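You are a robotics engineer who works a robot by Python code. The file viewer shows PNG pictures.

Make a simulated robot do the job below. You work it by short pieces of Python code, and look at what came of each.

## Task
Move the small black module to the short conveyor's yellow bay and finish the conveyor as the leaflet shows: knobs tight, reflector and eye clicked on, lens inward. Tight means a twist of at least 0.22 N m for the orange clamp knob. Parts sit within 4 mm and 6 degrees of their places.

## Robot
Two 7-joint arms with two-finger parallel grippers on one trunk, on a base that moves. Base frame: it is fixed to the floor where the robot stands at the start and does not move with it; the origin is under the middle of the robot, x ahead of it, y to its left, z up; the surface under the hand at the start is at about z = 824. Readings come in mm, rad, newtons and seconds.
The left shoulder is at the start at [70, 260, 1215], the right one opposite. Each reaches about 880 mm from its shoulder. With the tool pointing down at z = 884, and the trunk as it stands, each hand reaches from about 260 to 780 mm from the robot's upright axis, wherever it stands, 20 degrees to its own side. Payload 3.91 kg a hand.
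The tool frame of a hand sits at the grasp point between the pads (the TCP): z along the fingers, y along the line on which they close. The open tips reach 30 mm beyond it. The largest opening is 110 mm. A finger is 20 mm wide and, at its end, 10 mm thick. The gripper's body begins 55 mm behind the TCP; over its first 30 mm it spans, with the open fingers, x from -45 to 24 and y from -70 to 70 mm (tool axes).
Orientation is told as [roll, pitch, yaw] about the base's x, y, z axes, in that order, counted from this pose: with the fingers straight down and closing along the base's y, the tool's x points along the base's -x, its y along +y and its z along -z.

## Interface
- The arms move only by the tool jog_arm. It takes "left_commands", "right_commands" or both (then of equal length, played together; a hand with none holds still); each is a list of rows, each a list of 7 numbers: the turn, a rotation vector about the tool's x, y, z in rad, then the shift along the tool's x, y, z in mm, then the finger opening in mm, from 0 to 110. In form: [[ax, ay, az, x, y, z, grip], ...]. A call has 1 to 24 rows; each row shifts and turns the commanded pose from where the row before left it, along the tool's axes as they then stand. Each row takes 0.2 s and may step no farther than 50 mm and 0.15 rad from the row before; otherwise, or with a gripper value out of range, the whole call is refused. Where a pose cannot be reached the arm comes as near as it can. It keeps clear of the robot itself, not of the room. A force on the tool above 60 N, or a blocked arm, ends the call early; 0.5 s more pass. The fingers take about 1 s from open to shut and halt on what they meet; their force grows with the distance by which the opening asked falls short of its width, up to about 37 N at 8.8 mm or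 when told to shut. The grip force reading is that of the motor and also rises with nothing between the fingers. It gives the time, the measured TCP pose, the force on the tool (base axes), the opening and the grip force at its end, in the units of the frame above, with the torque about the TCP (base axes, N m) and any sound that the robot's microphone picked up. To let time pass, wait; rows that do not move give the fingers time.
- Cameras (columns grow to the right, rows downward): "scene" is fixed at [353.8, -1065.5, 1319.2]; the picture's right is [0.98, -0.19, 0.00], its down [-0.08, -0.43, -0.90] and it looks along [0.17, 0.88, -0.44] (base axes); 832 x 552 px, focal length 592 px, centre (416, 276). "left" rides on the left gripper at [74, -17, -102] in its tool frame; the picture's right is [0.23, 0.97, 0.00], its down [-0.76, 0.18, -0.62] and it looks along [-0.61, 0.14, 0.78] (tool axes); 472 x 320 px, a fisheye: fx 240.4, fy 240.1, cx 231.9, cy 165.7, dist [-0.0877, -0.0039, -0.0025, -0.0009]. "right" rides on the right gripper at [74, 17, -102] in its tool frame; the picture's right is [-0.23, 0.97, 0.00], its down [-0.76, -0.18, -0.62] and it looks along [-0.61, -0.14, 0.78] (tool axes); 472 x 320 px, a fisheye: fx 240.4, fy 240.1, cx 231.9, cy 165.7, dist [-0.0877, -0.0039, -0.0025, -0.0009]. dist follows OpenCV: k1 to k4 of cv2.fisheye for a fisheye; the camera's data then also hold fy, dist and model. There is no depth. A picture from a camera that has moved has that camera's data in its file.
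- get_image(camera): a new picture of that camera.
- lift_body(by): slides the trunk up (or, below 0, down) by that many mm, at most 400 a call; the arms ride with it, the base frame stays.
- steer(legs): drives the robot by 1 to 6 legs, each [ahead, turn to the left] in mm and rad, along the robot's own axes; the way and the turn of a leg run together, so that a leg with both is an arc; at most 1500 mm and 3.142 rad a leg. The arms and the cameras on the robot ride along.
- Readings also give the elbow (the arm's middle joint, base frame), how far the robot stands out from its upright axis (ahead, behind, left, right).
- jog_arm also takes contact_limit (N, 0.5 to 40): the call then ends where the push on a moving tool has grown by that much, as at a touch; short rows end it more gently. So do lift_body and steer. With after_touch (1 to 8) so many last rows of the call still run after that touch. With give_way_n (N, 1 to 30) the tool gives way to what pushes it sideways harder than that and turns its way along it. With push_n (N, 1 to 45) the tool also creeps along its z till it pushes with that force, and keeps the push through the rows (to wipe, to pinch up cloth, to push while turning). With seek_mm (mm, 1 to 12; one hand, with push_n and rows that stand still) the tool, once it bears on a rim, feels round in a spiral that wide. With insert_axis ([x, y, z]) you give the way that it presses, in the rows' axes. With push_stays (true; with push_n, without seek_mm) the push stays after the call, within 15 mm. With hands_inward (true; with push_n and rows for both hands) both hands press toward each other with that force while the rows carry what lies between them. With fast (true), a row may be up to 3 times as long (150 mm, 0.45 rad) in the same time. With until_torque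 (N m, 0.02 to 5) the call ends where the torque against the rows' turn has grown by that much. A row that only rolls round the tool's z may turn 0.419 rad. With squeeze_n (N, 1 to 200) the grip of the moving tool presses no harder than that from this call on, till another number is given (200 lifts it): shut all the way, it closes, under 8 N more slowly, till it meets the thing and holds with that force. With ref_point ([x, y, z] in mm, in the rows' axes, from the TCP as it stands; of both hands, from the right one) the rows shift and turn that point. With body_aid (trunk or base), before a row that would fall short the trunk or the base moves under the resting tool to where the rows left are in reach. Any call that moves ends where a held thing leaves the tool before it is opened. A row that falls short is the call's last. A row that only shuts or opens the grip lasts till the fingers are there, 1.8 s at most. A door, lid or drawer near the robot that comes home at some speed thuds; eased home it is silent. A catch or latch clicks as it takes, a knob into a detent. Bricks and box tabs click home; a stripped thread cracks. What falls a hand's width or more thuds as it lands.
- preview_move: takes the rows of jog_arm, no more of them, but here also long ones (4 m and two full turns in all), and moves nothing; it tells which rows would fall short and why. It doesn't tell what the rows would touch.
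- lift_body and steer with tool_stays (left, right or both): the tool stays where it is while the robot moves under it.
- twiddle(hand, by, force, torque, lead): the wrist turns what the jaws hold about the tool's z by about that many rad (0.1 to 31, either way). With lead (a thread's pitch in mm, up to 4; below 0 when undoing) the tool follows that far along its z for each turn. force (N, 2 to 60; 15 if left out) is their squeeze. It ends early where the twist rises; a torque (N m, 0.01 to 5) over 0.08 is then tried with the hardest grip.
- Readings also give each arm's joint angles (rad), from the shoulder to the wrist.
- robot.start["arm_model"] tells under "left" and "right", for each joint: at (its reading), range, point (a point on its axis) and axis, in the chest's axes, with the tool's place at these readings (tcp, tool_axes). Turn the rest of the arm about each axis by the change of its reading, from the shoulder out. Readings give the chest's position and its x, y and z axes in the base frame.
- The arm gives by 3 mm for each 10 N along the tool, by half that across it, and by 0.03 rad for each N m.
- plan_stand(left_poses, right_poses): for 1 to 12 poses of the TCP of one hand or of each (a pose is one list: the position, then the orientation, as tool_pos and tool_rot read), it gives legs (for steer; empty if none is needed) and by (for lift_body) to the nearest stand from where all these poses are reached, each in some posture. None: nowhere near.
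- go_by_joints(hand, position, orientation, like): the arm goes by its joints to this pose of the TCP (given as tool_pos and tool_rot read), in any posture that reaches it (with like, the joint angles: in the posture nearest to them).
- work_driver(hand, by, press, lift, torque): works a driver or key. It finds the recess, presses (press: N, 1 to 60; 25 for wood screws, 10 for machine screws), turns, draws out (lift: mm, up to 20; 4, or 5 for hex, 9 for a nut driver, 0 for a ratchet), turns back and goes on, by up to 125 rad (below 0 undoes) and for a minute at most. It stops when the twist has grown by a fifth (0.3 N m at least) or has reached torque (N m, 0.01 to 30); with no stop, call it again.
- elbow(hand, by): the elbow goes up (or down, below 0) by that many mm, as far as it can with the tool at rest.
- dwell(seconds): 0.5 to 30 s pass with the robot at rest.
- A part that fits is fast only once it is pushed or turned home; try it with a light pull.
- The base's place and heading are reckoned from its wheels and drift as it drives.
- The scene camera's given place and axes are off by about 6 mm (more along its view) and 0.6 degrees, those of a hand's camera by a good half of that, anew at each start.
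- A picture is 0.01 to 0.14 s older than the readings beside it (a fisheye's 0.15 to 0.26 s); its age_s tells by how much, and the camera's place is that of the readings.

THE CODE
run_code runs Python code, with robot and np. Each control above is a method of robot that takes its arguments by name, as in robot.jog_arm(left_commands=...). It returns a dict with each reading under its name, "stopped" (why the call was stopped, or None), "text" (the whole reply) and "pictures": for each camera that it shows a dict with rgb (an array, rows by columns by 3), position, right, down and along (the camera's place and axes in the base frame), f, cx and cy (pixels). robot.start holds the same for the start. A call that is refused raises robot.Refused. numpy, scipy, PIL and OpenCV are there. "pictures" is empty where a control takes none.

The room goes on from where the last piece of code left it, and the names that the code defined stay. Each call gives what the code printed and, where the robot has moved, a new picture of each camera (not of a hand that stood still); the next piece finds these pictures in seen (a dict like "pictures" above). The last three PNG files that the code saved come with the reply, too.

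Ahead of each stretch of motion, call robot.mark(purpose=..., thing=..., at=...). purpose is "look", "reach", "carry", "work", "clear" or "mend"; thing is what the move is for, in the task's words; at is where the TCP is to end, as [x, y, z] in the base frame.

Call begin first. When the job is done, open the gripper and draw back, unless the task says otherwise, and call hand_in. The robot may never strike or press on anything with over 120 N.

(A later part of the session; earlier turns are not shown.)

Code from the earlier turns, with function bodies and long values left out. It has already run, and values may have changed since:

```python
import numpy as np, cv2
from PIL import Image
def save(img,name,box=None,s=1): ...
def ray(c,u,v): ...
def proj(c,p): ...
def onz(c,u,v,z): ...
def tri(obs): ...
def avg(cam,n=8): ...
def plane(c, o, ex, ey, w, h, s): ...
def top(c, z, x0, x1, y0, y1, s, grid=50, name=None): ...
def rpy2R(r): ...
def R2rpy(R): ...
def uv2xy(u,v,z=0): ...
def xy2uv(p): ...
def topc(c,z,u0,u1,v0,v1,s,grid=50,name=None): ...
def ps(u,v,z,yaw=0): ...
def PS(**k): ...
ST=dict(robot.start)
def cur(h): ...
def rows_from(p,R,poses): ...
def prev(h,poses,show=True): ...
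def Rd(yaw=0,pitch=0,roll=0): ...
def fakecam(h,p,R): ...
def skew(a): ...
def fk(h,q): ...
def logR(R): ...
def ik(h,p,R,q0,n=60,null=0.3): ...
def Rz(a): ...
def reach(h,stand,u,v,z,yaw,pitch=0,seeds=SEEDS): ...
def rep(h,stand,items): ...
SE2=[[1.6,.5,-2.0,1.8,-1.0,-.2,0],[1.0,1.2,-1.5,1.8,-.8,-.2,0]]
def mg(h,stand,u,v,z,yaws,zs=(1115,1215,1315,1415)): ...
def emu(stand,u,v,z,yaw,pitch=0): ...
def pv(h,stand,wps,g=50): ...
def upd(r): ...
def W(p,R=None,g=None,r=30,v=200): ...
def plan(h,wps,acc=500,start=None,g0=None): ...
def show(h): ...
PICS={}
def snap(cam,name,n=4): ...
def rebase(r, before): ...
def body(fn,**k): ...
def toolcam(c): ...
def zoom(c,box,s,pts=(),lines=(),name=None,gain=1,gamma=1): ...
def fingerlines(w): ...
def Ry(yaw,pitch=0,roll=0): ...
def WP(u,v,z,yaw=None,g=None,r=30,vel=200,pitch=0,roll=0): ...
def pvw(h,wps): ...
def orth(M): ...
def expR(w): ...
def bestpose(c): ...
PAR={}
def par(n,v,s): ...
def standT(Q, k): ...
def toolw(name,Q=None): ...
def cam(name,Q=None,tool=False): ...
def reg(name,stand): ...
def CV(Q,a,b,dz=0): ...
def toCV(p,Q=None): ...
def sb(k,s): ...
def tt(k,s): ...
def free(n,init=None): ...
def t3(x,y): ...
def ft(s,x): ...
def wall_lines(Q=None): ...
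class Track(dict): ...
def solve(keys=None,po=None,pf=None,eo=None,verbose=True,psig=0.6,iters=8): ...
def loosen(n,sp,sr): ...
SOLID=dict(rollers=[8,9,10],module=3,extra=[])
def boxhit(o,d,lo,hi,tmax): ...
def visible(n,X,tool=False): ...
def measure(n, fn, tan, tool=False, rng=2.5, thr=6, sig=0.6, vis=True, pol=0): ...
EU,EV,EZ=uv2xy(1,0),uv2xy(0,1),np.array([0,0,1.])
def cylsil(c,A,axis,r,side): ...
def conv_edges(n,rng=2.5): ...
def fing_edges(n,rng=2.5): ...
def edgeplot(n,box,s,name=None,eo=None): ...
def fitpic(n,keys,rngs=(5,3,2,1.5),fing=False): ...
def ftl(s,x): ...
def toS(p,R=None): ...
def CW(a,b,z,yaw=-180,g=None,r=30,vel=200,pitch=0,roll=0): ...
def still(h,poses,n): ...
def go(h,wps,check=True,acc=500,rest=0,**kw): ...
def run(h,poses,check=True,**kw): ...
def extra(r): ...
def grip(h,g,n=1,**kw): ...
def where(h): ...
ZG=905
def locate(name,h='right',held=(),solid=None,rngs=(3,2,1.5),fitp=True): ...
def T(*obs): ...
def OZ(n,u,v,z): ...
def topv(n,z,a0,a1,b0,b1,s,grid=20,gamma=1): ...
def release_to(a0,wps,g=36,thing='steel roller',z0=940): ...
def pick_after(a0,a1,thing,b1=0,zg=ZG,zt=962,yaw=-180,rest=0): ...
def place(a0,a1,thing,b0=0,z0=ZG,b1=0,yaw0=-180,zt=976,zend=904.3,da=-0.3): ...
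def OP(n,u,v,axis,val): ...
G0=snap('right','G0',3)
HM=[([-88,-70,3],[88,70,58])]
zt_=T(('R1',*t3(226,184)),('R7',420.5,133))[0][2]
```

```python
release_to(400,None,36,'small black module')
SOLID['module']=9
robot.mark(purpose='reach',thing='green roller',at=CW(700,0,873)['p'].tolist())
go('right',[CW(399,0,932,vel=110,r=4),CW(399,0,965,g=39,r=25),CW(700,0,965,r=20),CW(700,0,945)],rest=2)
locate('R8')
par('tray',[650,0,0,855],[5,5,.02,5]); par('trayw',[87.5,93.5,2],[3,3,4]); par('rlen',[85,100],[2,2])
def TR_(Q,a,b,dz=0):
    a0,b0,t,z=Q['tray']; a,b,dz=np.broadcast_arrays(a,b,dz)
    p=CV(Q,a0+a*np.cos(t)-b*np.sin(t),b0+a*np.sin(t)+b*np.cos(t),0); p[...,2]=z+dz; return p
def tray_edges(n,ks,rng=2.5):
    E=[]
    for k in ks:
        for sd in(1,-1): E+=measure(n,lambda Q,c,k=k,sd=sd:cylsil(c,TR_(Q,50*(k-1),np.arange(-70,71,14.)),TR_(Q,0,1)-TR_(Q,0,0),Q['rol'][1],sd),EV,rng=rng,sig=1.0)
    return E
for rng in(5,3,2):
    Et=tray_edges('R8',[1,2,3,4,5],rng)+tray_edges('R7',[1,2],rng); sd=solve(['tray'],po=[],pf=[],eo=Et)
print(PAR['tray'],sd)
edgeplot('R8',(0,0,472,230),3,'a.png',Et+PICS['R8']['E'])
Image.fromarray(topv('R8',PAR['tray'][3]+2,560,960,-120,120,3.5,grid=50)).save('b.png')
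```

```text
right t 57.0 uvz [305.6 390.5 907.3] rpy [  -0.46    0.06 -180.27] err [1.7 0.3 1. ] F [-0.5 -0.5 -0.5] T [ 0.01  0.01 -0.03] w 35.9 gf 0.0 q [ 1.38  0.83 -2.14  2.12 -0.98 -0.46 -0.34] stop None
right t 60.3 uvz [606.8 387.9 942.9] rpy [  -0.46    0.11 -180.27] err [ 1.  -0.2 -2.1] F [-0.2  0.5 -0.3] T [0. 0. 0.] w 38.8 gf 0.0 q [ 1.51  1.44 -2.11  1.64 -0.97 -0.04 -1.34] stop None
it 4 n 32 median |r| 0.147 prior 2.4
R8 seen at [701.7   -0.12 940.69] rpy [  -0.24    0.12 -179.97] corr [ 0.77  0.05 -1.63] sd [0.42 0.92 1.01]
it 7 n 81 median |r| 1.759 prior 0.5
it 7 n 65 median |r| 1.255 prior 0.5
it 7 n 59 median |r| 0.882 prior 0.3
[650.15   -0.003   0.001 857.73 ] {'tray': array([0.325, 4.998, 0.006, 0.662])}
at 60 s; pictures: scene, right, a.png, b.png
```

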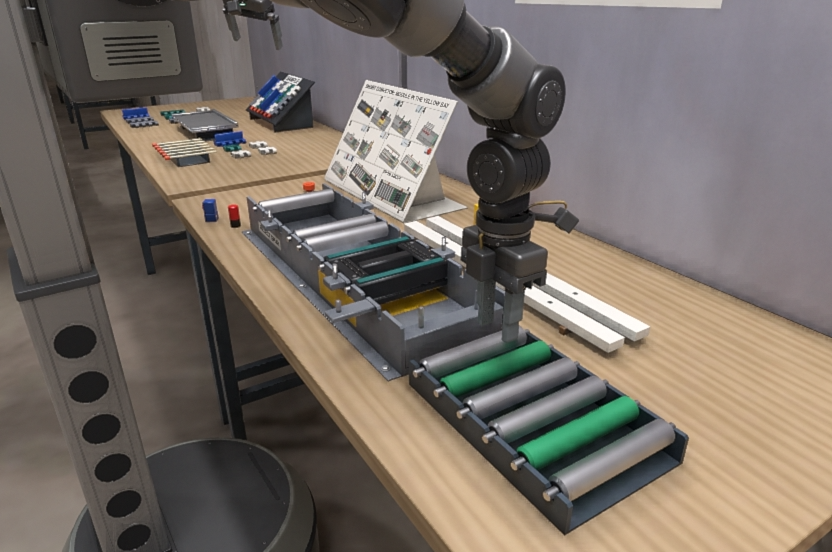

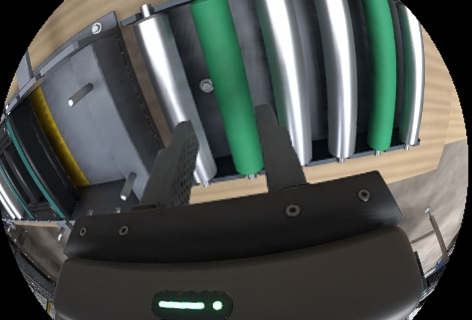

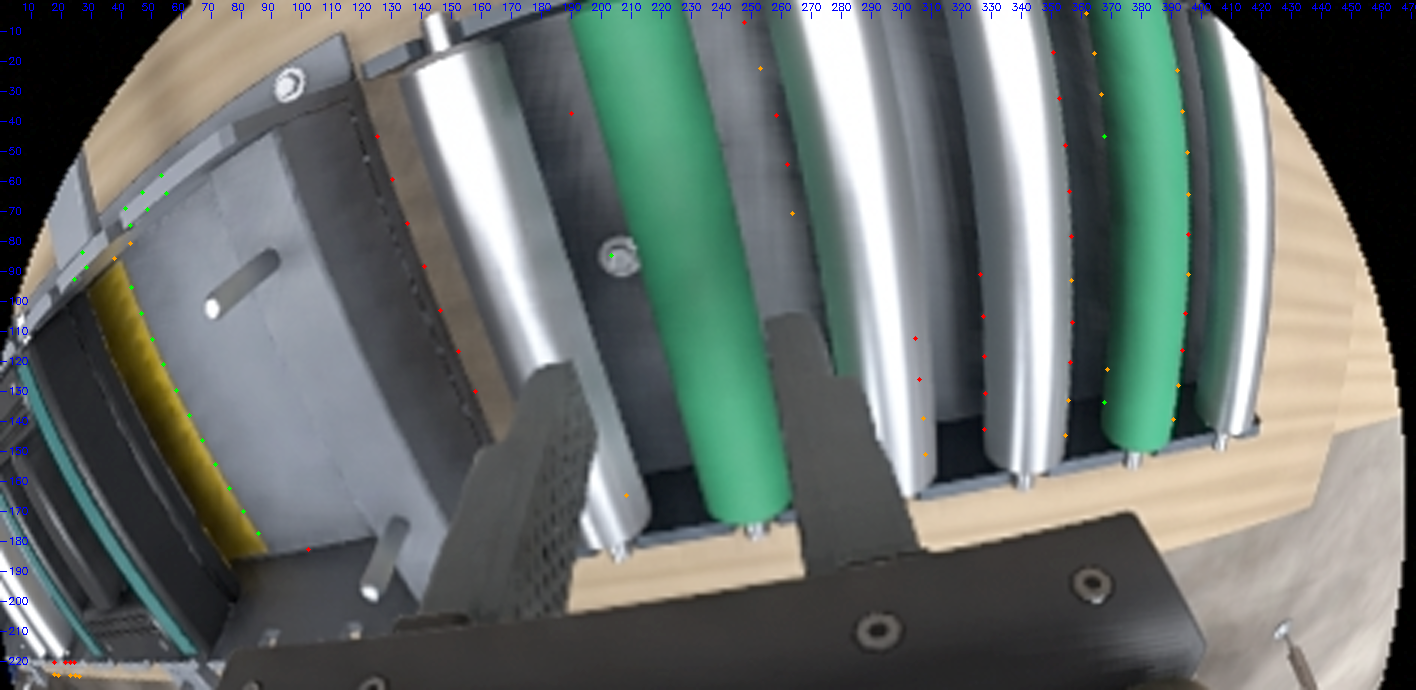

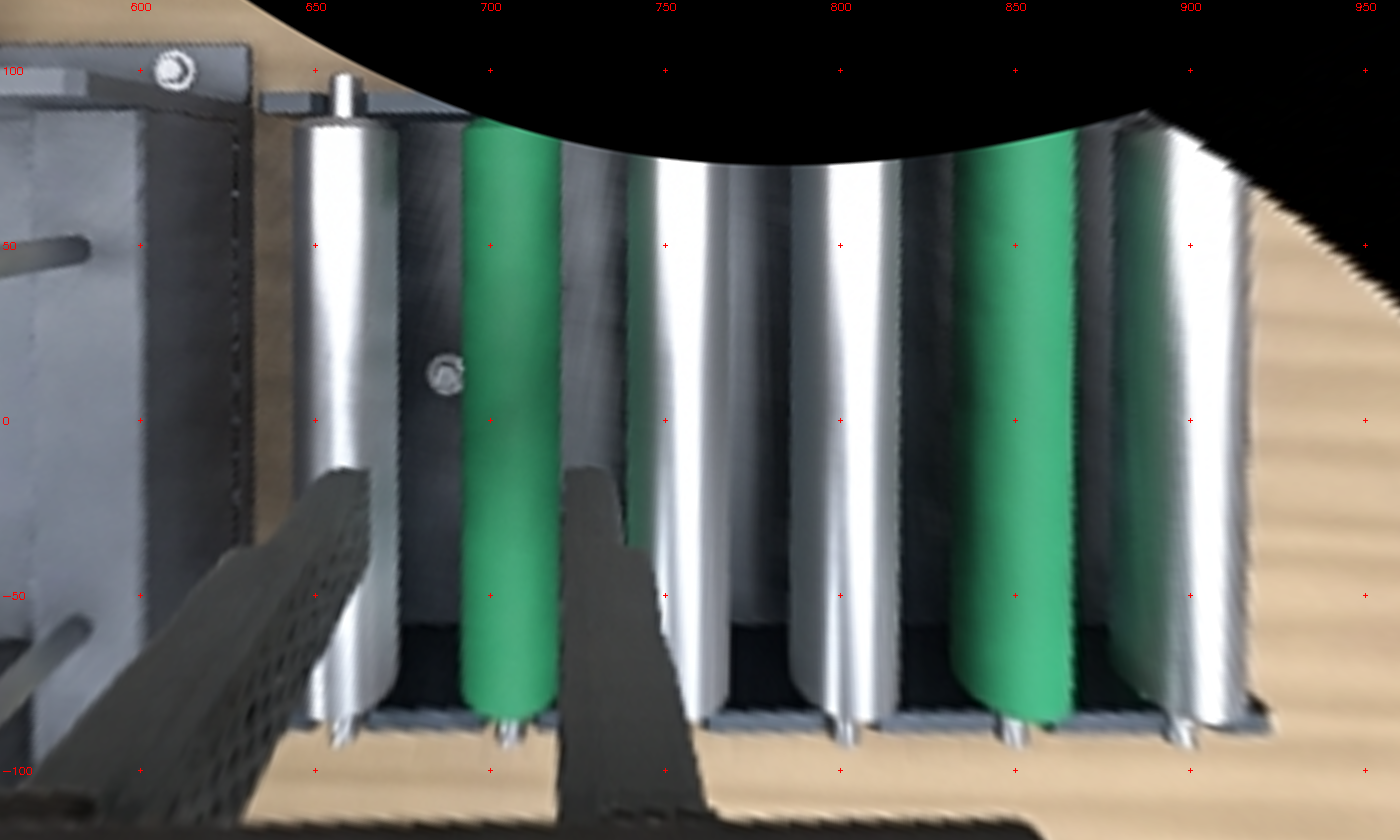

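```python
par('tray',[655.5,0,0,852],[5,5,.02,5])
def twall_edges(n,rng=2.5):
    E=[]; aa=np.concatenate([50*k+np.array([18,25,32.]) for k in range(-1,6)])[2:-2]
    for s in(1,-1):
        for j in(0,1): E+=measure(n,lambda Q,c,s=s,j=j:TR_(Q,aa,s*Q['trayw'][j],Q['trayw'][2]),EU,rng=rng)
    return E
for rng in(3,2,1.5):
    Et=tray_edges('R8',[1,2,3,4,5,6],rng)+tray_edges('R7',[1,2],rng)+tray_edges('R1',[2,5],rng); sd=solve(['tray'],po=[],pf=[],eo=Et)
print(PAR['tray'],sd)
for rng in(3,2,1.5):
    Ew=twall_edges('R8',rng)+twall_edges('R1',rng); sd=solve(['tray','trayw','pic_R8'],po=[],pf=[],eo=Et+Ew+PICS['R8']['E'])
print(PAR['tray'],PAR['trayw'],sd); p,R=toolw('R8'); print(toCV(p)+[0,0,PAR['conv'][3]])
edgeplot('R8',(0,0,472,230),3,'a.png',Et+Ew+PICS['R8']['E'])
Image.fromarray(topv('R8',PAR['tray'][3]+2,560,960,-120,120,3.5,grid=50)).save('b.png')
```

```text
it 4 n 156 median |r| 0.22 prior 0.2
it 1 n 156 median |r| 0.234 prior 0.2
it 1 n 157 median |r| 0.231 prior 0.2
[655.461  -0.011  -0.    849.738] {'tray': array([0.125, 5.   , 0.003, 0.276])}
it 7 n 287 median |r| 0.284 prior 3.5
it 7 n 287 median |r| 0.248 prior 3.5
it 6 n 284 median |r| 0.215 prior 3.3
[656.449   0.481  -0.001 850.164] [87.985 93.64   5.173] {'tray': array([0.506, 0.302, 0.002, 0.533]), 'trayw': array([0.41 , 0.458, 0.983]), 'pic_R8': array([0.37 , 0.602, 0.41 , 0.002, 0.002, 0.002])}
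[702.889  -0.082 941.276]
at 60 s; pictures: a.png, b.png
```

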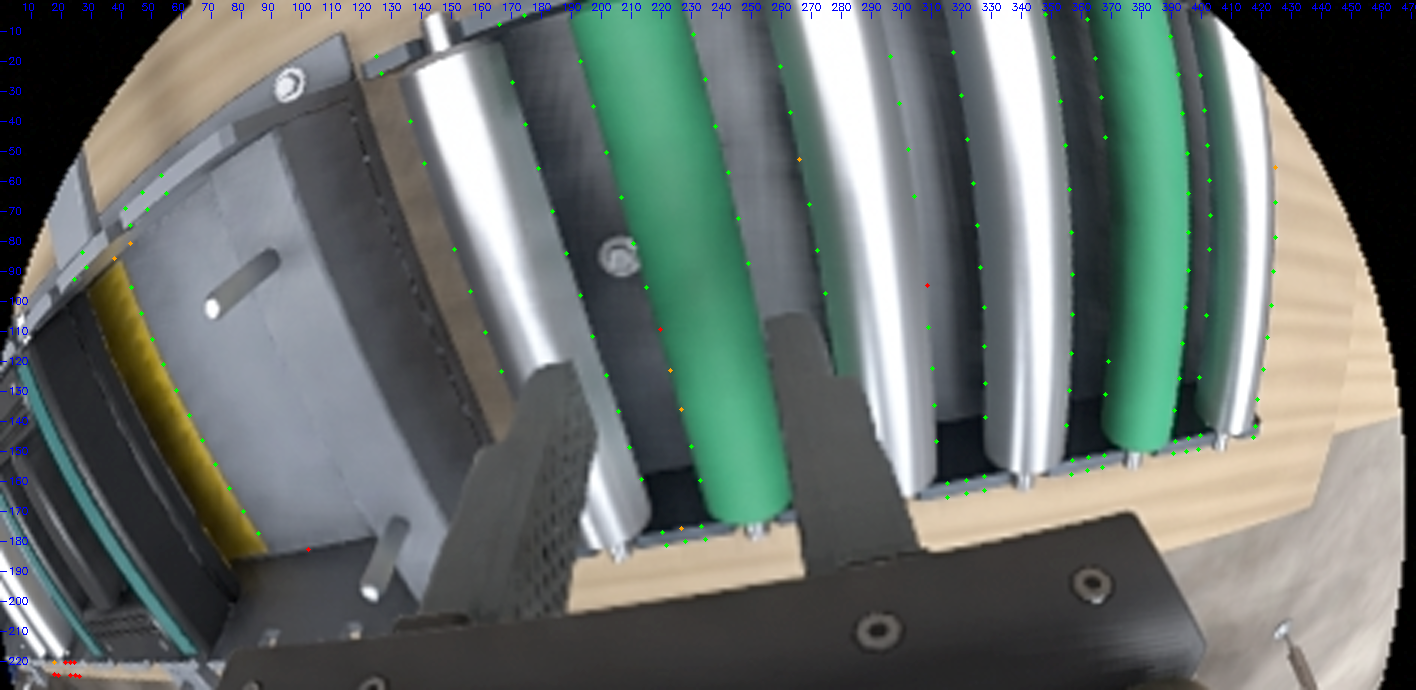

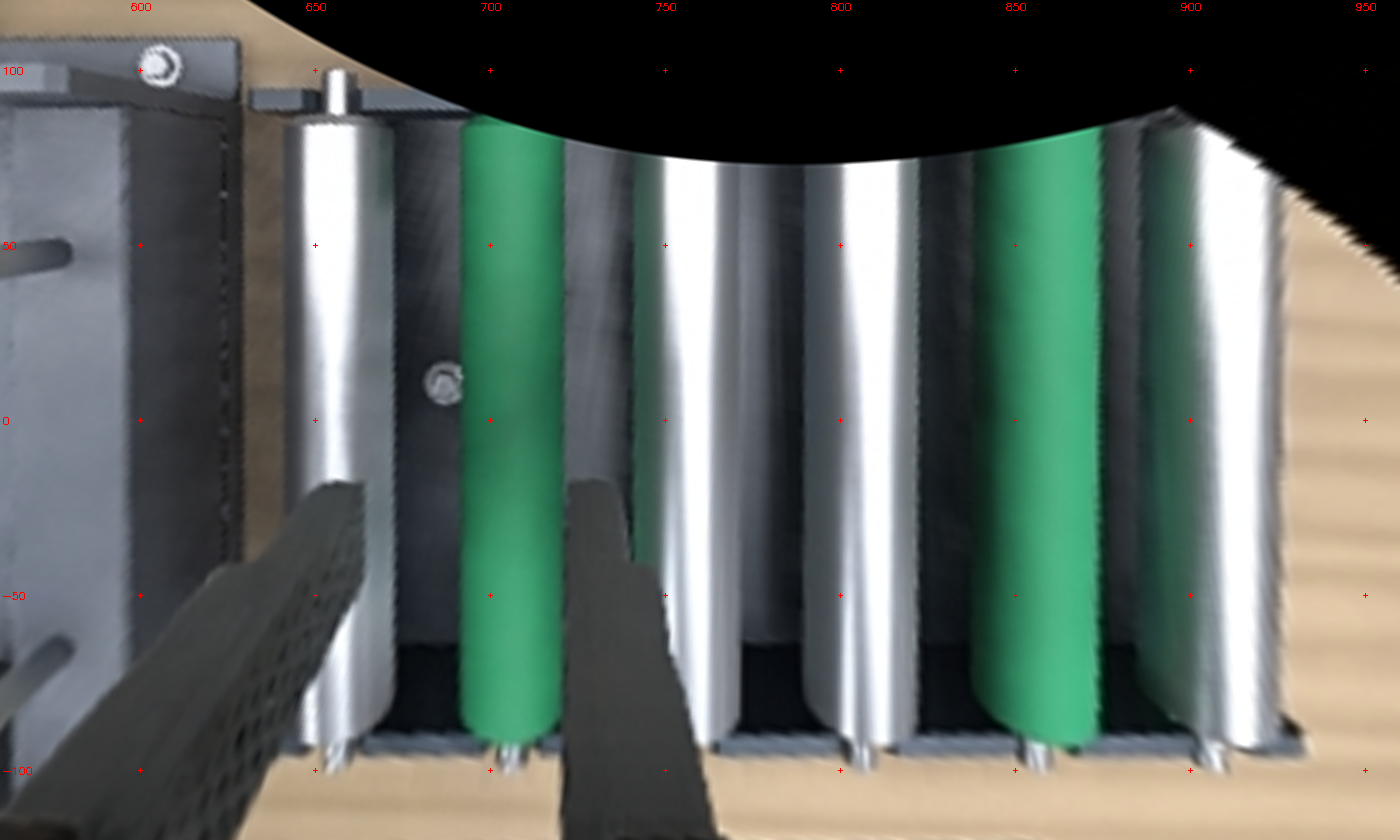

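```python
def ta(k): return 653.6+50*(k-1)
ZT=871.3
def place(a0,a1,thing,b0=0.5,z0=ZT,zt=976,zend=903.6):
    da=-0.5 if a1<350 else -1.1
    robot.mark(purpose='carry',thing=thing,at=CW(a1,0,ZG)['p'].tolist())
    r=go('right',[CW(a0,b0,z0+22,vel=90,r=4),CW(a0,b0,zt,r=45),CW(a1+da,0,zt,r=32),CW(a1+da,0,926,vel=120)])
    assert not r['stopped']; print(where('right'))
    r=go('right',[CW(a1+da,0,zend,vel=25)],contact_limit=8); print(where('right'))
    assert where('right')[2]<907
    return a1+da
r=go('right',[CW(ta(2),.5,905,r=10),CW(ta(2),.5,ZT,vel=70)]); print(where('right'))
grip('right',0,2); print(where('right'))
a=place(ta(2),300,'green roller')
```

```text
right t 61.8 uvz [610.9 388.8 868. ] rpy [  -0.46    0.11 -180.27] err [ 1.5  0.2 -3.3] F [-0.1  0.5  0. ] T [0.   0.03 0.01] w 38.8 gf 0.1 q [ 1.29  1.31 -2.15  1.48 -0.71  0.   -1.34] stop None
[705.1   0.7 868. ]
right t 63.0 uvz [610.8 388.8 868.1] rpy [  -0.46    0.11 -180.27] err [ 1.4  0.1 -3.2] F [-0.  -0.9 -0.2] T [ 0.42 -0.    0.06] w 29.1 gf 37.0 q [ 1.29  1.31 -2.15  1.48 -0.71  0.   -1.34] stop None
[705.    0.7 868.1]
right t 66.8 uvz [204.6 390.4 925.6] rpy [  -0.29    0.06 -180.27] err [-0.8 -0.1 -0.4] F [-0.2 -0.9 -2.9] T [-0.03  0.02  0.  ] w 29.1 gf 36.9 q [ 1.35  0.55 -2.    2.15 -1.2  -0.46  0.03] stop None
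[298.7  -0.1 925.6]
right t 68.2 uvz [205.4 392.6 903.3] rpy [  -0.29    0.06 -180.27] err [ 0.1  2.1 -0.3] F [ 0.1  0.5 -2.1] T [-0.01 -0.02  0.02] w 29.1 gf 36.8 q [ 1.3   0.55 -2.    2.09 -1.16 -0.49 -0.03] stop None
[299.6   2.1 903.3]
at 68 s; pictures: scene, right
```

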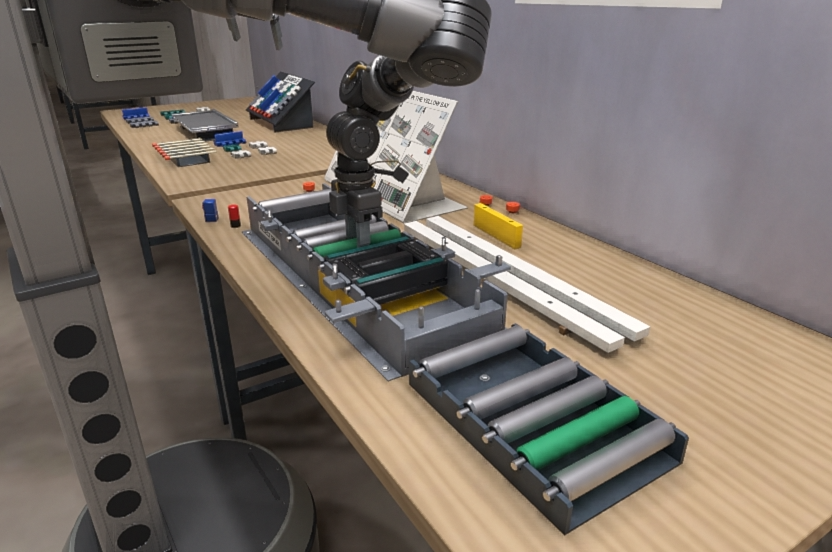

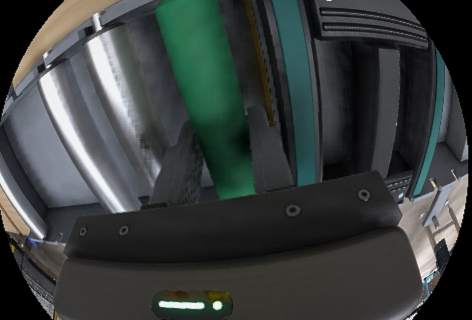

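```python
def pick_after(a0,a1,thing,b1=0.5,zg=ZT,zt=962):
    robot.mark(purpose='reach',thing=thing,at=CW(a1,b1,zg)['p'].tolist())
    r=go('right',[CW(a0,0,930,vel=110,r=4),CW(a0,0,zt,g=39,r=25),CW(a1,b1,zt,r=45),CW(a1,b1,zg+32,r=3),CW(a1,b1,zg,vel=70)])
    assert not r['stopped']; print(where('right'))
    grip('right',0,2); assert 27<ST['right_gripper_width']<31
release_to(a,None,36,'green roller')
pick_after(a,ta(5),'green roller',zg=ZT+0.5)
a=place(ta(5),500,'green roller',zend=903.3)
```

```text
right t 69.2 uvz [205.5 392.4 903.6] rpy [  -0.29    0.06 -180.27] err [0.1 1.9 0. ] F [ 0.8  0.1 -0.4] T [0. 0. 0.] w 36.0 gf 0.1 q [ 1.3   0.55 -2.    2.09 -1.16 -0.49 -0.03] stop None
right t 74.2 uvz [760.6 387.5 867.6] rpy [  -0.52    0.34 -180.33] err [ 1.2 -0.3 -4.2] F [-0.  -0.3  0.5] T [-0.01 -0.01  0.  ] w 38.9 gf 0.0 q [ 1.08  1.19 -2.08  0.76 -0.68  0.5  -1.67] stop None
[854.8   0.2 867.6]
right t 75.0 uvz [761.4 387.8 867.7] rpy [  -0.4     0.34 -180.33] err [ 2.   0.1 -4.1] F [ 0.9 -0.9  1.2] T [ 0.1  -0.01  0.  ] w 29.2 gf 36.7 q [ 1.08  1.2  -2.08  0.76 -0.68  0.49 -1.67] stop None
right t 78.7 uvz [402.9 387.9 924.4] rpy [  -0.34    0.   -180.27] err [-1.8 -1.5 -1.6] F [-0.8 -0.8 -1.7] T [ 0.01 -0.03  0.  ] w 29.2 gf 37.1 q [ 1.39  1.14 -2.06  2.08 -1.01 -0.37 -0.68] stop None
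[497.1  -1.5 924.4]
right t 80.1 uvz [404.9 389.2 902.9] rpy [  -0.23    0.23 -180.22] err [ 0.2 -0.1 -0.4] F [ 4.1 -1.5  5. ] T [ 0.22 -0.03  0.09] w 29.2 gf 36.8 q [ 1.34  1.12 -2.06  2.03 -0.96 -0.39 -0.71] stop None
[499.1  -0.1 902.9]
at 80 s; pictures: scene, right
```

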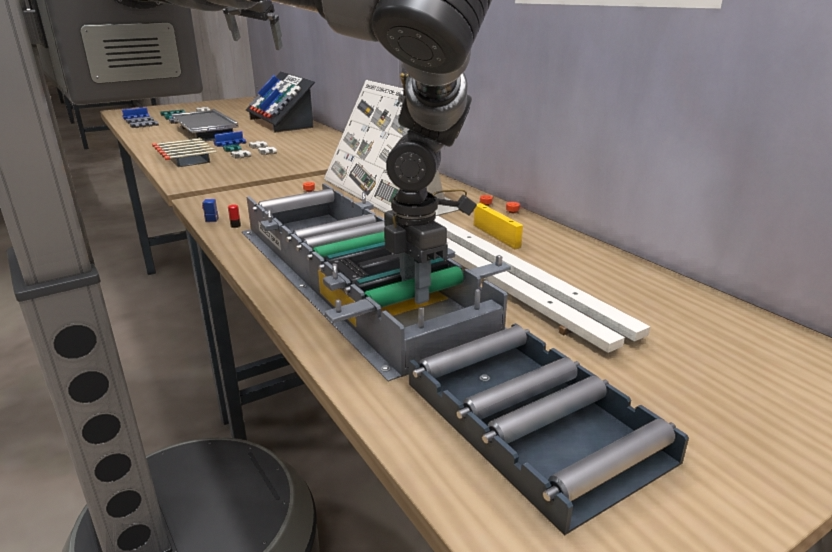

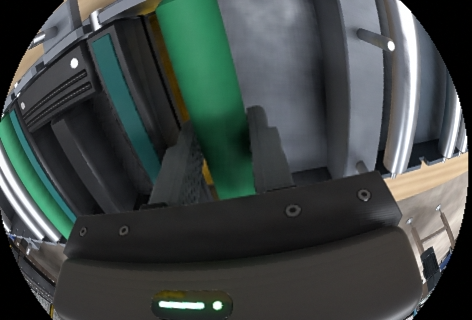

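```python
print('far pin top',T(('R8',70.3,102.5),('R7',422.7,39.3),('R1',*t3(296,326))))
print('near pin top',T(('R8',122.7,196.7),('R1',*t3(257,220)),('R0',*t3(470,497))))
print('far pin foot',T(('R8',89.5,86),('R7',405,31.5)),'near foot',T(('R8',132.7,174.5),('R7',406,114.5)))
pvw('right',[CW(500,0,962),CW(ta(6),.5,962),CW(ta(6),.5,ZT+1),CW(ta(6),.5,976),CW(550,0,976)])
```

```text
far pin top (array([593.4,  50.3, 906.9]), [[-0.8, -0.3], [-1.0, -0.9], [-0.6, -0.2]])
near pin top (array([593.2, -50. , 905.4]), [[-0.2, -0.3], [0.0, -0.2], [-0.1, 0.3]])
far pin foot (array([594.7,  50.1, 875.7]), [[0.1, 0.4], [-0.1, -0.3]]) near foot (array([595.1, -49.5, 876.4]), [[0.1, 0.6], [-0.1, -0.6]])
28 rows: every row is in reach
at 80 s; pictures: scene
```

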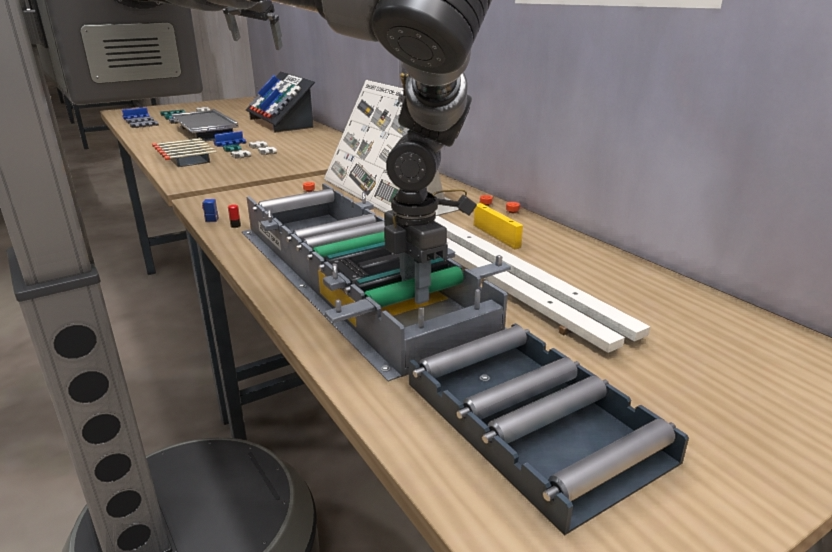

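```python
def place(a0,a1,thing,b0=0.5,z0=ZT,zt=976,zend=903.8,da=-0.3):
    robot.mark(purpose='carry',thing=thing,at=CW(a1,0,ZG)['p'].tolist())
    r=go('right',[CW(a0,b0,z0+22,vel=90,r=4),CW(a0,b0,zt,r=45),CW(a1+da,0,zt,r=32),CW(a1+da,0,926,vel=120)])
    assert not r['stopped']; print(where('right'))
    r=go('right',[CW(a1+da,0,zend,vel=25)],contact_limit=8); print(where('right'))
    assert where('right')[2]<907
    return a1+da
th='green roller'
for k,a1,ze in((1,50,903.2),(3,100,903.5),(4,150,903.6)):
    release_to(a,None,36,th); th='steel roller'
    pick_after(a,ta(k)+(0.4 if k==1 else 0),th,zg=ZT+{1:-.7,3:.3,4:.6}[k])
    a=place(ta(k),a1,th,zend=ze)
```

```text
right t 81.3 uvz [404.8 390.3 904.1] rpy [  -0.34    0.23 -180.22] err [0.1 1.  0.8] F [-0.5  0.2 -0.3] T [ 0.01 -0.01  0.01] w 36.0 gf 0.2 q [ 1.33  1.12 -2.06  2.03 -0.95 -0.38 -0.72] stop None
right t 84.3 uvz [559.7 388.7 866.3] rpy [  -0.34    0.29 -180.22] err [-0.2 -0.2 -4.3] F [-0.   1.3  0.3] T [-0.01  0.   -0.02] w 39.1 gf 0.0 q [ 1.27  1.3  -2.11  1.63 -0.74 -0.12 -1.23] stop None
[653.8   0.3 866.3]
right t 85.1 uvz [560.  388.3 866.6] rpy [  -0.23    0.29 -180.22] err [ 0.2 -0.6 -4. ] F [0.9 0.4 0.8] T [-0.08 -0.02  0.01] w 29.1 gf 37.2 q [ 1.27  1.3  -2.11  1.63 -0.74 -0.12 -1.23] stop None
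right t 90.0 uvz [-44.2 390.4 925.6] rpy [  -0.23    0.29 -180.22] err [ 0.2 -1.6 -0.4] F [ 0.2  0.  -1.3] T [ 0.   -0.02 -0.02] w 29.1 gf 37.0 q [ 1.4  -0.16 -2.02  1.7  -1.17 -0.22  0.33] stop None
[ 49.9  -1.6 925.6]
right t 91.4 uvz [-44.7 391.2 904. ] rpy [  -0.23    0.29 -180.22] err [-0.2 -0.7  0.8] F [ 1.1  0.9 -0.8] T [ 0.02 -0.02 -0.03] w 29.1 gf 37.2 q [ 1.36 -0.17 -2.05  1.65 -1.14 -0.24  0.29] stop None
[ 49.5  -0.7 904. ]
right t 92.0 uvz [-46.2 391.9 904.2] rpy [  -0.23    0.29 -180.22] err [-1.8 -0.1  1. ] F [ 0.5 -0.9  0.4] T [ 0.   -0.02 -0.01] w 36.1 gf 0.1 q [ 1.36 -0.17 -2.05  1.64 -1.14 -0.24  0.29] stop None
right t 98.5 uvz [659.  387.3 868.2] rpy [  -0.34    0.23 -180.27] err [-0.4 -1.  -3.4] F [-0.5 -0.1 -0.3] T [0.01 0.01 0.  ] w 38.9 gf 0.1 q [ 1.22  1.32 -2.09  1.31 -0.7   0.12 -1.46] stop None
[753.2  -0.5 868.2]
right t 99.5 uvz [661.5 388.9 867.3] rpy [  -0.29    0.29 -180.45] err [ 2.1  0.6 -4.3] F [4.  0.9 0.1] T [-0.   -0.06  0.  ] w 28.8 gf 36.8 q [ 1.22  1.31 -2.09  1.3  -0.71  0.12 -1.46] stop None
right t 104.8 uvz [  5.1 390.6 926.7] rpy [  -0.34    0.29 -180.27] err [-0.4 -1.1  0.7] F [ 0.7  0.7 -1.1] T [ 0.01 -0.03 -0.02] w 28.8 gf 37.5 q [ 1.42 -0.04 -2.04  1.85 -1.16 -0.27  0.35] stop None
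[ 99.3  -1.1 926.7]
right t 106.2 uvz [  5.2 391.9 903.5] rpy [  -0.34    0.11 -180.39] err [-0.3  0.2  0. ] F [ 2.1 -0.1 -2.6] T [0.   0.01 0.01] w 28.8 gf 37.0 q [ 1.38 -0.05 -2.06  1.8  -1.13 -0.3   0.3 ] stop None
[ 99.4   0.2 903.5]
right t 106.9 uvz [  5.5 391.6 904.8] rpy [  -0.4     0.23 -180.22] err [-0.  -0.   1.3] F [ 0.3 -1.4 -0.1] T [ 0.02 -0.01 -0.03] w 35.9 gf 0.1 q [ 1.38 -0.05 -2.06  1.8  -1.13 -0.3   0.3 ] stop None
right t 113.4 uvz [708.4 387.5 868.3] rpy [  -0.23    0.11 -180.22] err [-1.1 -0.5 -3.6] F [-0.  -0.3 -0.5] T [-0.03 -0.02 -0.03] w 39.3 gf 0.0 q [ 1.16  1.29 -2.06  1.09 -0.71  0.26 -1.57] stop None
[802.5   0.  868.3]
right t 114.4 uvz [709.  388.6 869. ] rpy [  -0.06    0.23 -180.27] err [-0.5  0.6 -2.9] F [ 3.3  1.  -0.1] T [ 0.02 -0.04  0.  ] w 28.9 gf 37.3 q [ 1.16  1.29 -2.06  1.09 -0.71  0.26 -1.57] stop None
right t 119.7 uvz [ 55.2 390.  926.9] rpy [  -0.17    0.17 -180.22] err [-0.4 -1.4  0.9] F [-0.1 -0.8 -1.2] T [-0.06 -0.02  0.03] w 28.9 gf 36.3 q [ 1.4   0.09 -2.04  1.96 -1.18 -0.33  0.31] stop None
[149.3  -1.4 926.9]
right t 121.1 uvz [ 55.3 391.4 905.2] rpy [  -0.06    0.11 -180.27] err [-0.3 -0.   1.6] F [-1.  -0.8 -2.4] T [ 0.   -0.02  0.01] w 28.9 gf 37.3 q [ 1.36  0.09 -2.06  1.9  -1.15 -0.36  0.26] stop None
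[149.4  -0.  905.2]
at 121 s; pictures: scene, right
```

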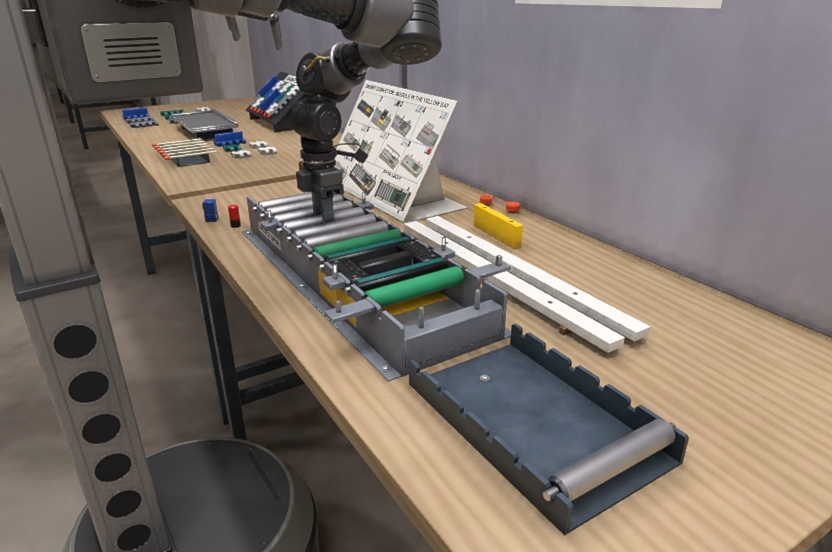

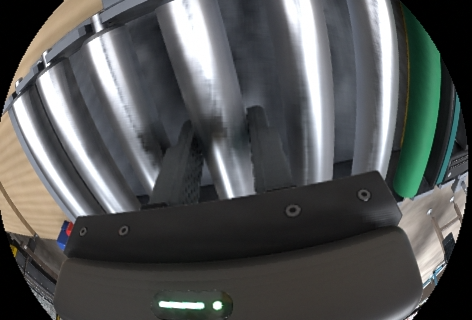

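```python
release_to(a,None,36,'steel roller')
pick_after(a,ta(6)+1.0,'steel roller',zg=ZT+0.6,zt=958)
a=place(ta(6)+1,550,'steel roller',zend=904.3,da=0,zt=968)
```

```text
right t 121.7 uvz [ 54.8 391.2 905.2] rpy [  -0.06    0.11 -180.27] err [-0.8 -0.2  1.6] F [0.7 0.1 0.1] T [ 0.01 -0.   -0.02] w 36.0 gf 0.1 q [ 1.36  0.09 -2.06  1.9  -1.15 -0.36  0.26] stop None
right t 128.3 uvz [810.9 387.4 867.7] rpy [  -0.29    0.06 -180.33] err [ 0.4 -0.  -4.2] F [-0.4 -0.4  0.7] T [-0.02  0.01 -0.05] w 39.2 gf 0.1 q [ 0.88  1.01 -2.28  0.23 -0.41  0.95 -1.5 ] stop None
[905.    0.5 867.7]
right t 129.3 uvz [810.9 387.5 867.9] rpy [  -0.17    0.06 -180.33] err [ 0.5  0.1 -4. ] F [ 0.6 -0.7 -1. ] T [-0.01  0.03  0.02] w 29.0 gf 36.9 q [ 0.88  1.01 -2.29  0.22 -0.4   0.96 -1.49] stop None
right t 133.0 uvz [455.5 388.9 922.9] rpy [  -0.17    0.06 -180.33] err [-0.4 -0.2 -3.1] F [-0.4 -0.4 -1.4] T [-0.02 -0.02  0.01] w 29.0 gf 37.1 q [ 1.21  1.27 -1.8   1.99 -1.07 -0.32 -0.88] stop None
[549.6  -0.2 922.9]
right t 134.3 uvz [455.5 387.3 902.9] rpy [  -0.17    0.06 -180.33] err [-0.3 -1.7 -1.4] F [-0.4 -1.   1.5] T [-0.17  0.01 -0.02] w 29.0 gf 37.2 q [ 1.16  1.25 -1.81  1.94 -1.01 -0.34 -0.92] stop None
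[549.7  -1.7 902.9]
at 134 s; pictures: scene, right
```

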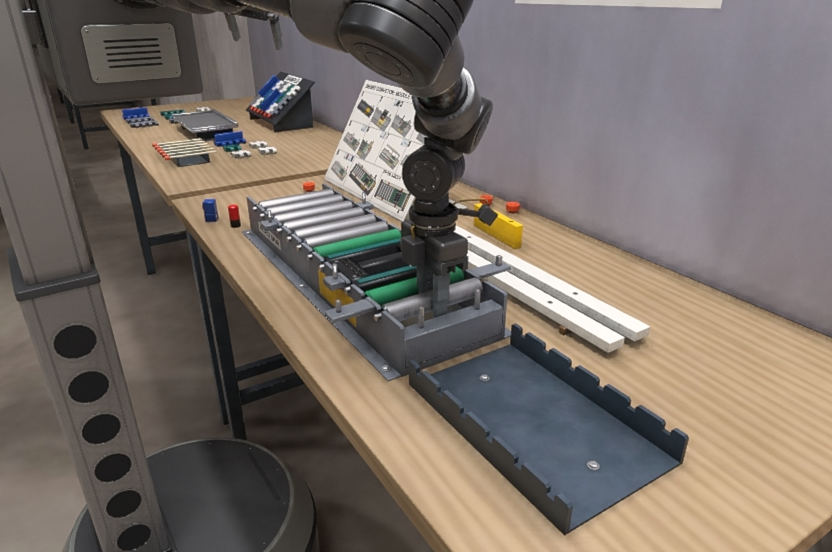

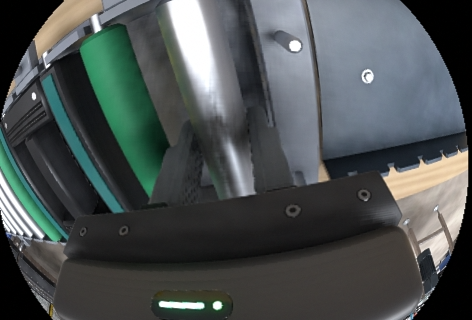

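```python
def C3(p): q=toCV(p); q[2]+=PAR['conv'][3]; return q.round(1)
for k in('stL','stR','rAL','rBL'): print(k,C3(PAR[k]))
SOLID['rollers']=[1,2,3,4,5,6,7,11,12]
sc_=(C3(PAR['stL'])+C3(PAR['stR']))/2; d=C3(PAR['stR'])-C3(PAR['stL']); print(sc_,np.degrees(np.arctan2(d[1],d[0])))
for yw in(-90,90):
    wp=[CW(550,0,930,vel=110,r=4),CW(550,0,985,g=44,r=35),CW(sc_[0],sc_[1],965,yw)]
    pvw('right',wp); pvw('right',wp+[CW(sc_[0],sc_[1],892,yw)])
Image.fromarray(np.vstack([topv(n,884,160,380,300,380,5,grid=20) for n in('R1','R2')])).save('a.png')
print(ST['chest position'])
```

```text
stL [220.  333.3 897.4]
stR [317.3 346.6 872.7]
rAL [298.  198.6 847.4]
rBL [297.9 256.9 846. ]
[268.65 339.95 885.05] 7.783559526465407
17 rows: every row is in reach
19 rows: right hand would fall short: row 17, 18, 19 (row 17: joint 3 at its end (1 is at the shoulder); short by 9.0 mm and 0.017 rad; another posture of the arm reaches the last pose; with body_aid the robot looks for a place from which the rows are in reach)
17 rows: every row is in reach
19 rows: right hand would fall short: row 17, 18, 19 (row 17: joint 3 at its end (1 is at the shoulder); short by 9.0 mm and 0.017 rad; another posture of the arm reaches the last pose; with body_aid the robot looks for a place from which the rows are in reach)
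[27.0, 6.7, 1358.8]
at 134 s; pictures: scene, a.png
```

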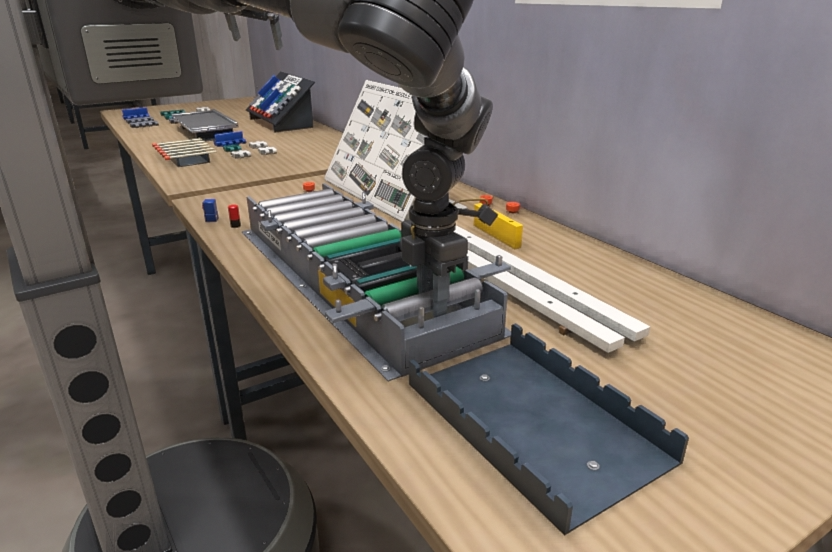

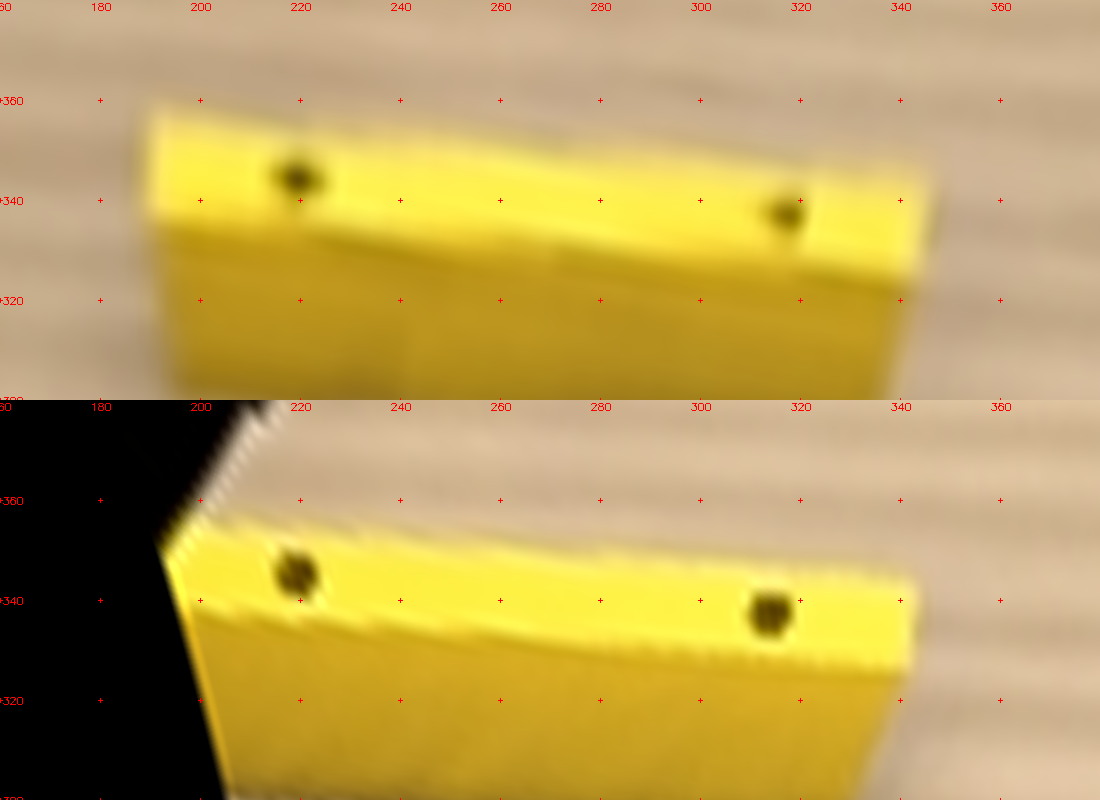

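```python
release_to(a,None,35,'steel roller')
robot.mark(purpose='reach',thing='yellow end stop',at=CW(268.5,349.7,882)['p'].tolist())
go('right',[CW(550,0,930,vel=110,r=4),CW(550,0,985,g=40,r=35),CW(268.5,349.7,968,-94.6)],rest=2)
locate('R9')
save(PICS['R9']['rgb'],'a.png',None,3)
Image.fromarray(topv('R9',874,160,380,300,390,6,grid=20)).save('b.png')
```

```text
right t 135.5 uvz [456.7 388.9 903.2] rpy [  -0.29    0.06 -180.33] err [ 0.8 -0.1 -1.1] F [ 0.2  0.3 -0.3] T [-0.01 -0.02  0.01] w 35.1 gf 0.1 q [ 1.16  1.25 -1.81  1.94 -1.01 -0.33 -0.92] stop None
Traceback (most recent call last):
  File "code45", line 4, in <module>
    go('right',[CW(550,0,930,vel=110,r=4),CW(550,0,985,g=40,r=35),CW(268.5,349.7,968,-94.6)],rest=2)
    ~~^^^^^^^^^^^^^^^^^^^^^^^^^^^^^^^^^^^^^^^^^^^^^^^^^^^^^^^^^^^^^^^^^^^^^^^^^^^^^^^^^^^^^^^^^^^^^^
  File "code27", line 11, in go
    return run(h,ps_,check,**kw)
  File "code27", line 18, in run
    if 'every row is in reach' not in t: raise RuntimeError('NOT RUN: '+t)
                                         ^^^^^^^^^^^^^^^^^^^^^^^^^^^^^^^^^
RuntimeError: NOT RUN: right hand would fall short: row 17 (row 17: joint 3 at its end (1 is at the shoulder); short by 8.0 mm and 0.017 rad; another posture of the arm reaches the last pose; with body_aid the robot looks for a place from which the rows are in reach)
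at 136 s; pictures: scene, right
```

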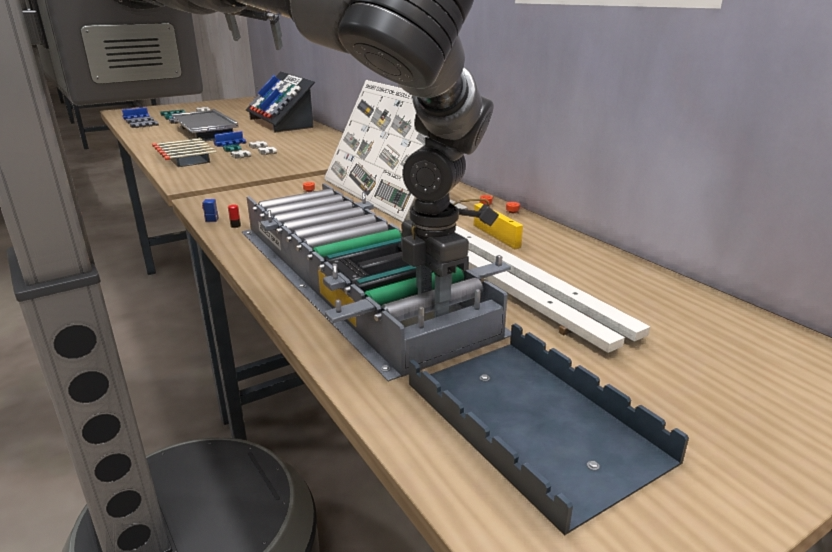

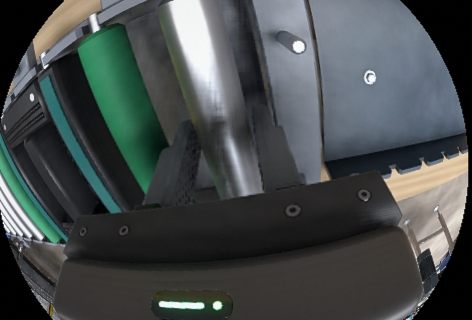

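```python
for z in(985,1000,1015,1030):
    pvw('right',[CW(550,0,930,vel=110,r=4),CW(550,0,985,g=40,r=35),CW(268.5,349.7,z,-94.6)])
su,sv,_=xy2uv(np.array(ST['chest position']))
for zc in(1359,1320,1280,1250):
    print(zc,[ (z,round(reach('right',(su,sv,2.3,zc),176.4,740.5,z,-95,0,SE2)[0],2)) for z in(882,920,960,1000,1030)])
```

```text
17 rows: right hand would fall short: row 17 (row 17: joint 3 at its end (1 is at the shoulder); short by 5.0 mm and 0.017 rad; another posture of the arm reaches the last pose; with body_aid the robot looks for a place from which the rows are in reach)
17 rows: every row is in reach
17 rows: every row is in reach
17 rows: every row is in reach
1359 [(882, np.float64(-3.01)), (920, np.float64(-2.04)), (960, np.float64(-1.09)), (1000, np.float64(-0.35)), (1030, np.float64(0.0))]
1320 [(882, np.float64(-2.02)), (920, np.float64(-1.11)), (960, np.float64(-0.37)), (1000, np.float64(0.01)), (1030, np.float64(0.04))]
1280 [(882, np.float64(-1.07)), (920, np.float64(-0.37)), (960, np.float64(0.01)), (1000, np.float64(0.04)), (1030, np.float64(0.04))]
1250 [(882, np.float64(-0.5)), (920, np.float64(0.0)), (960, np.float64(0.04)), (1000, np.float64(0.04)), (1030, np.float64(0.02))]
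at 136 s; pictures: scene
```

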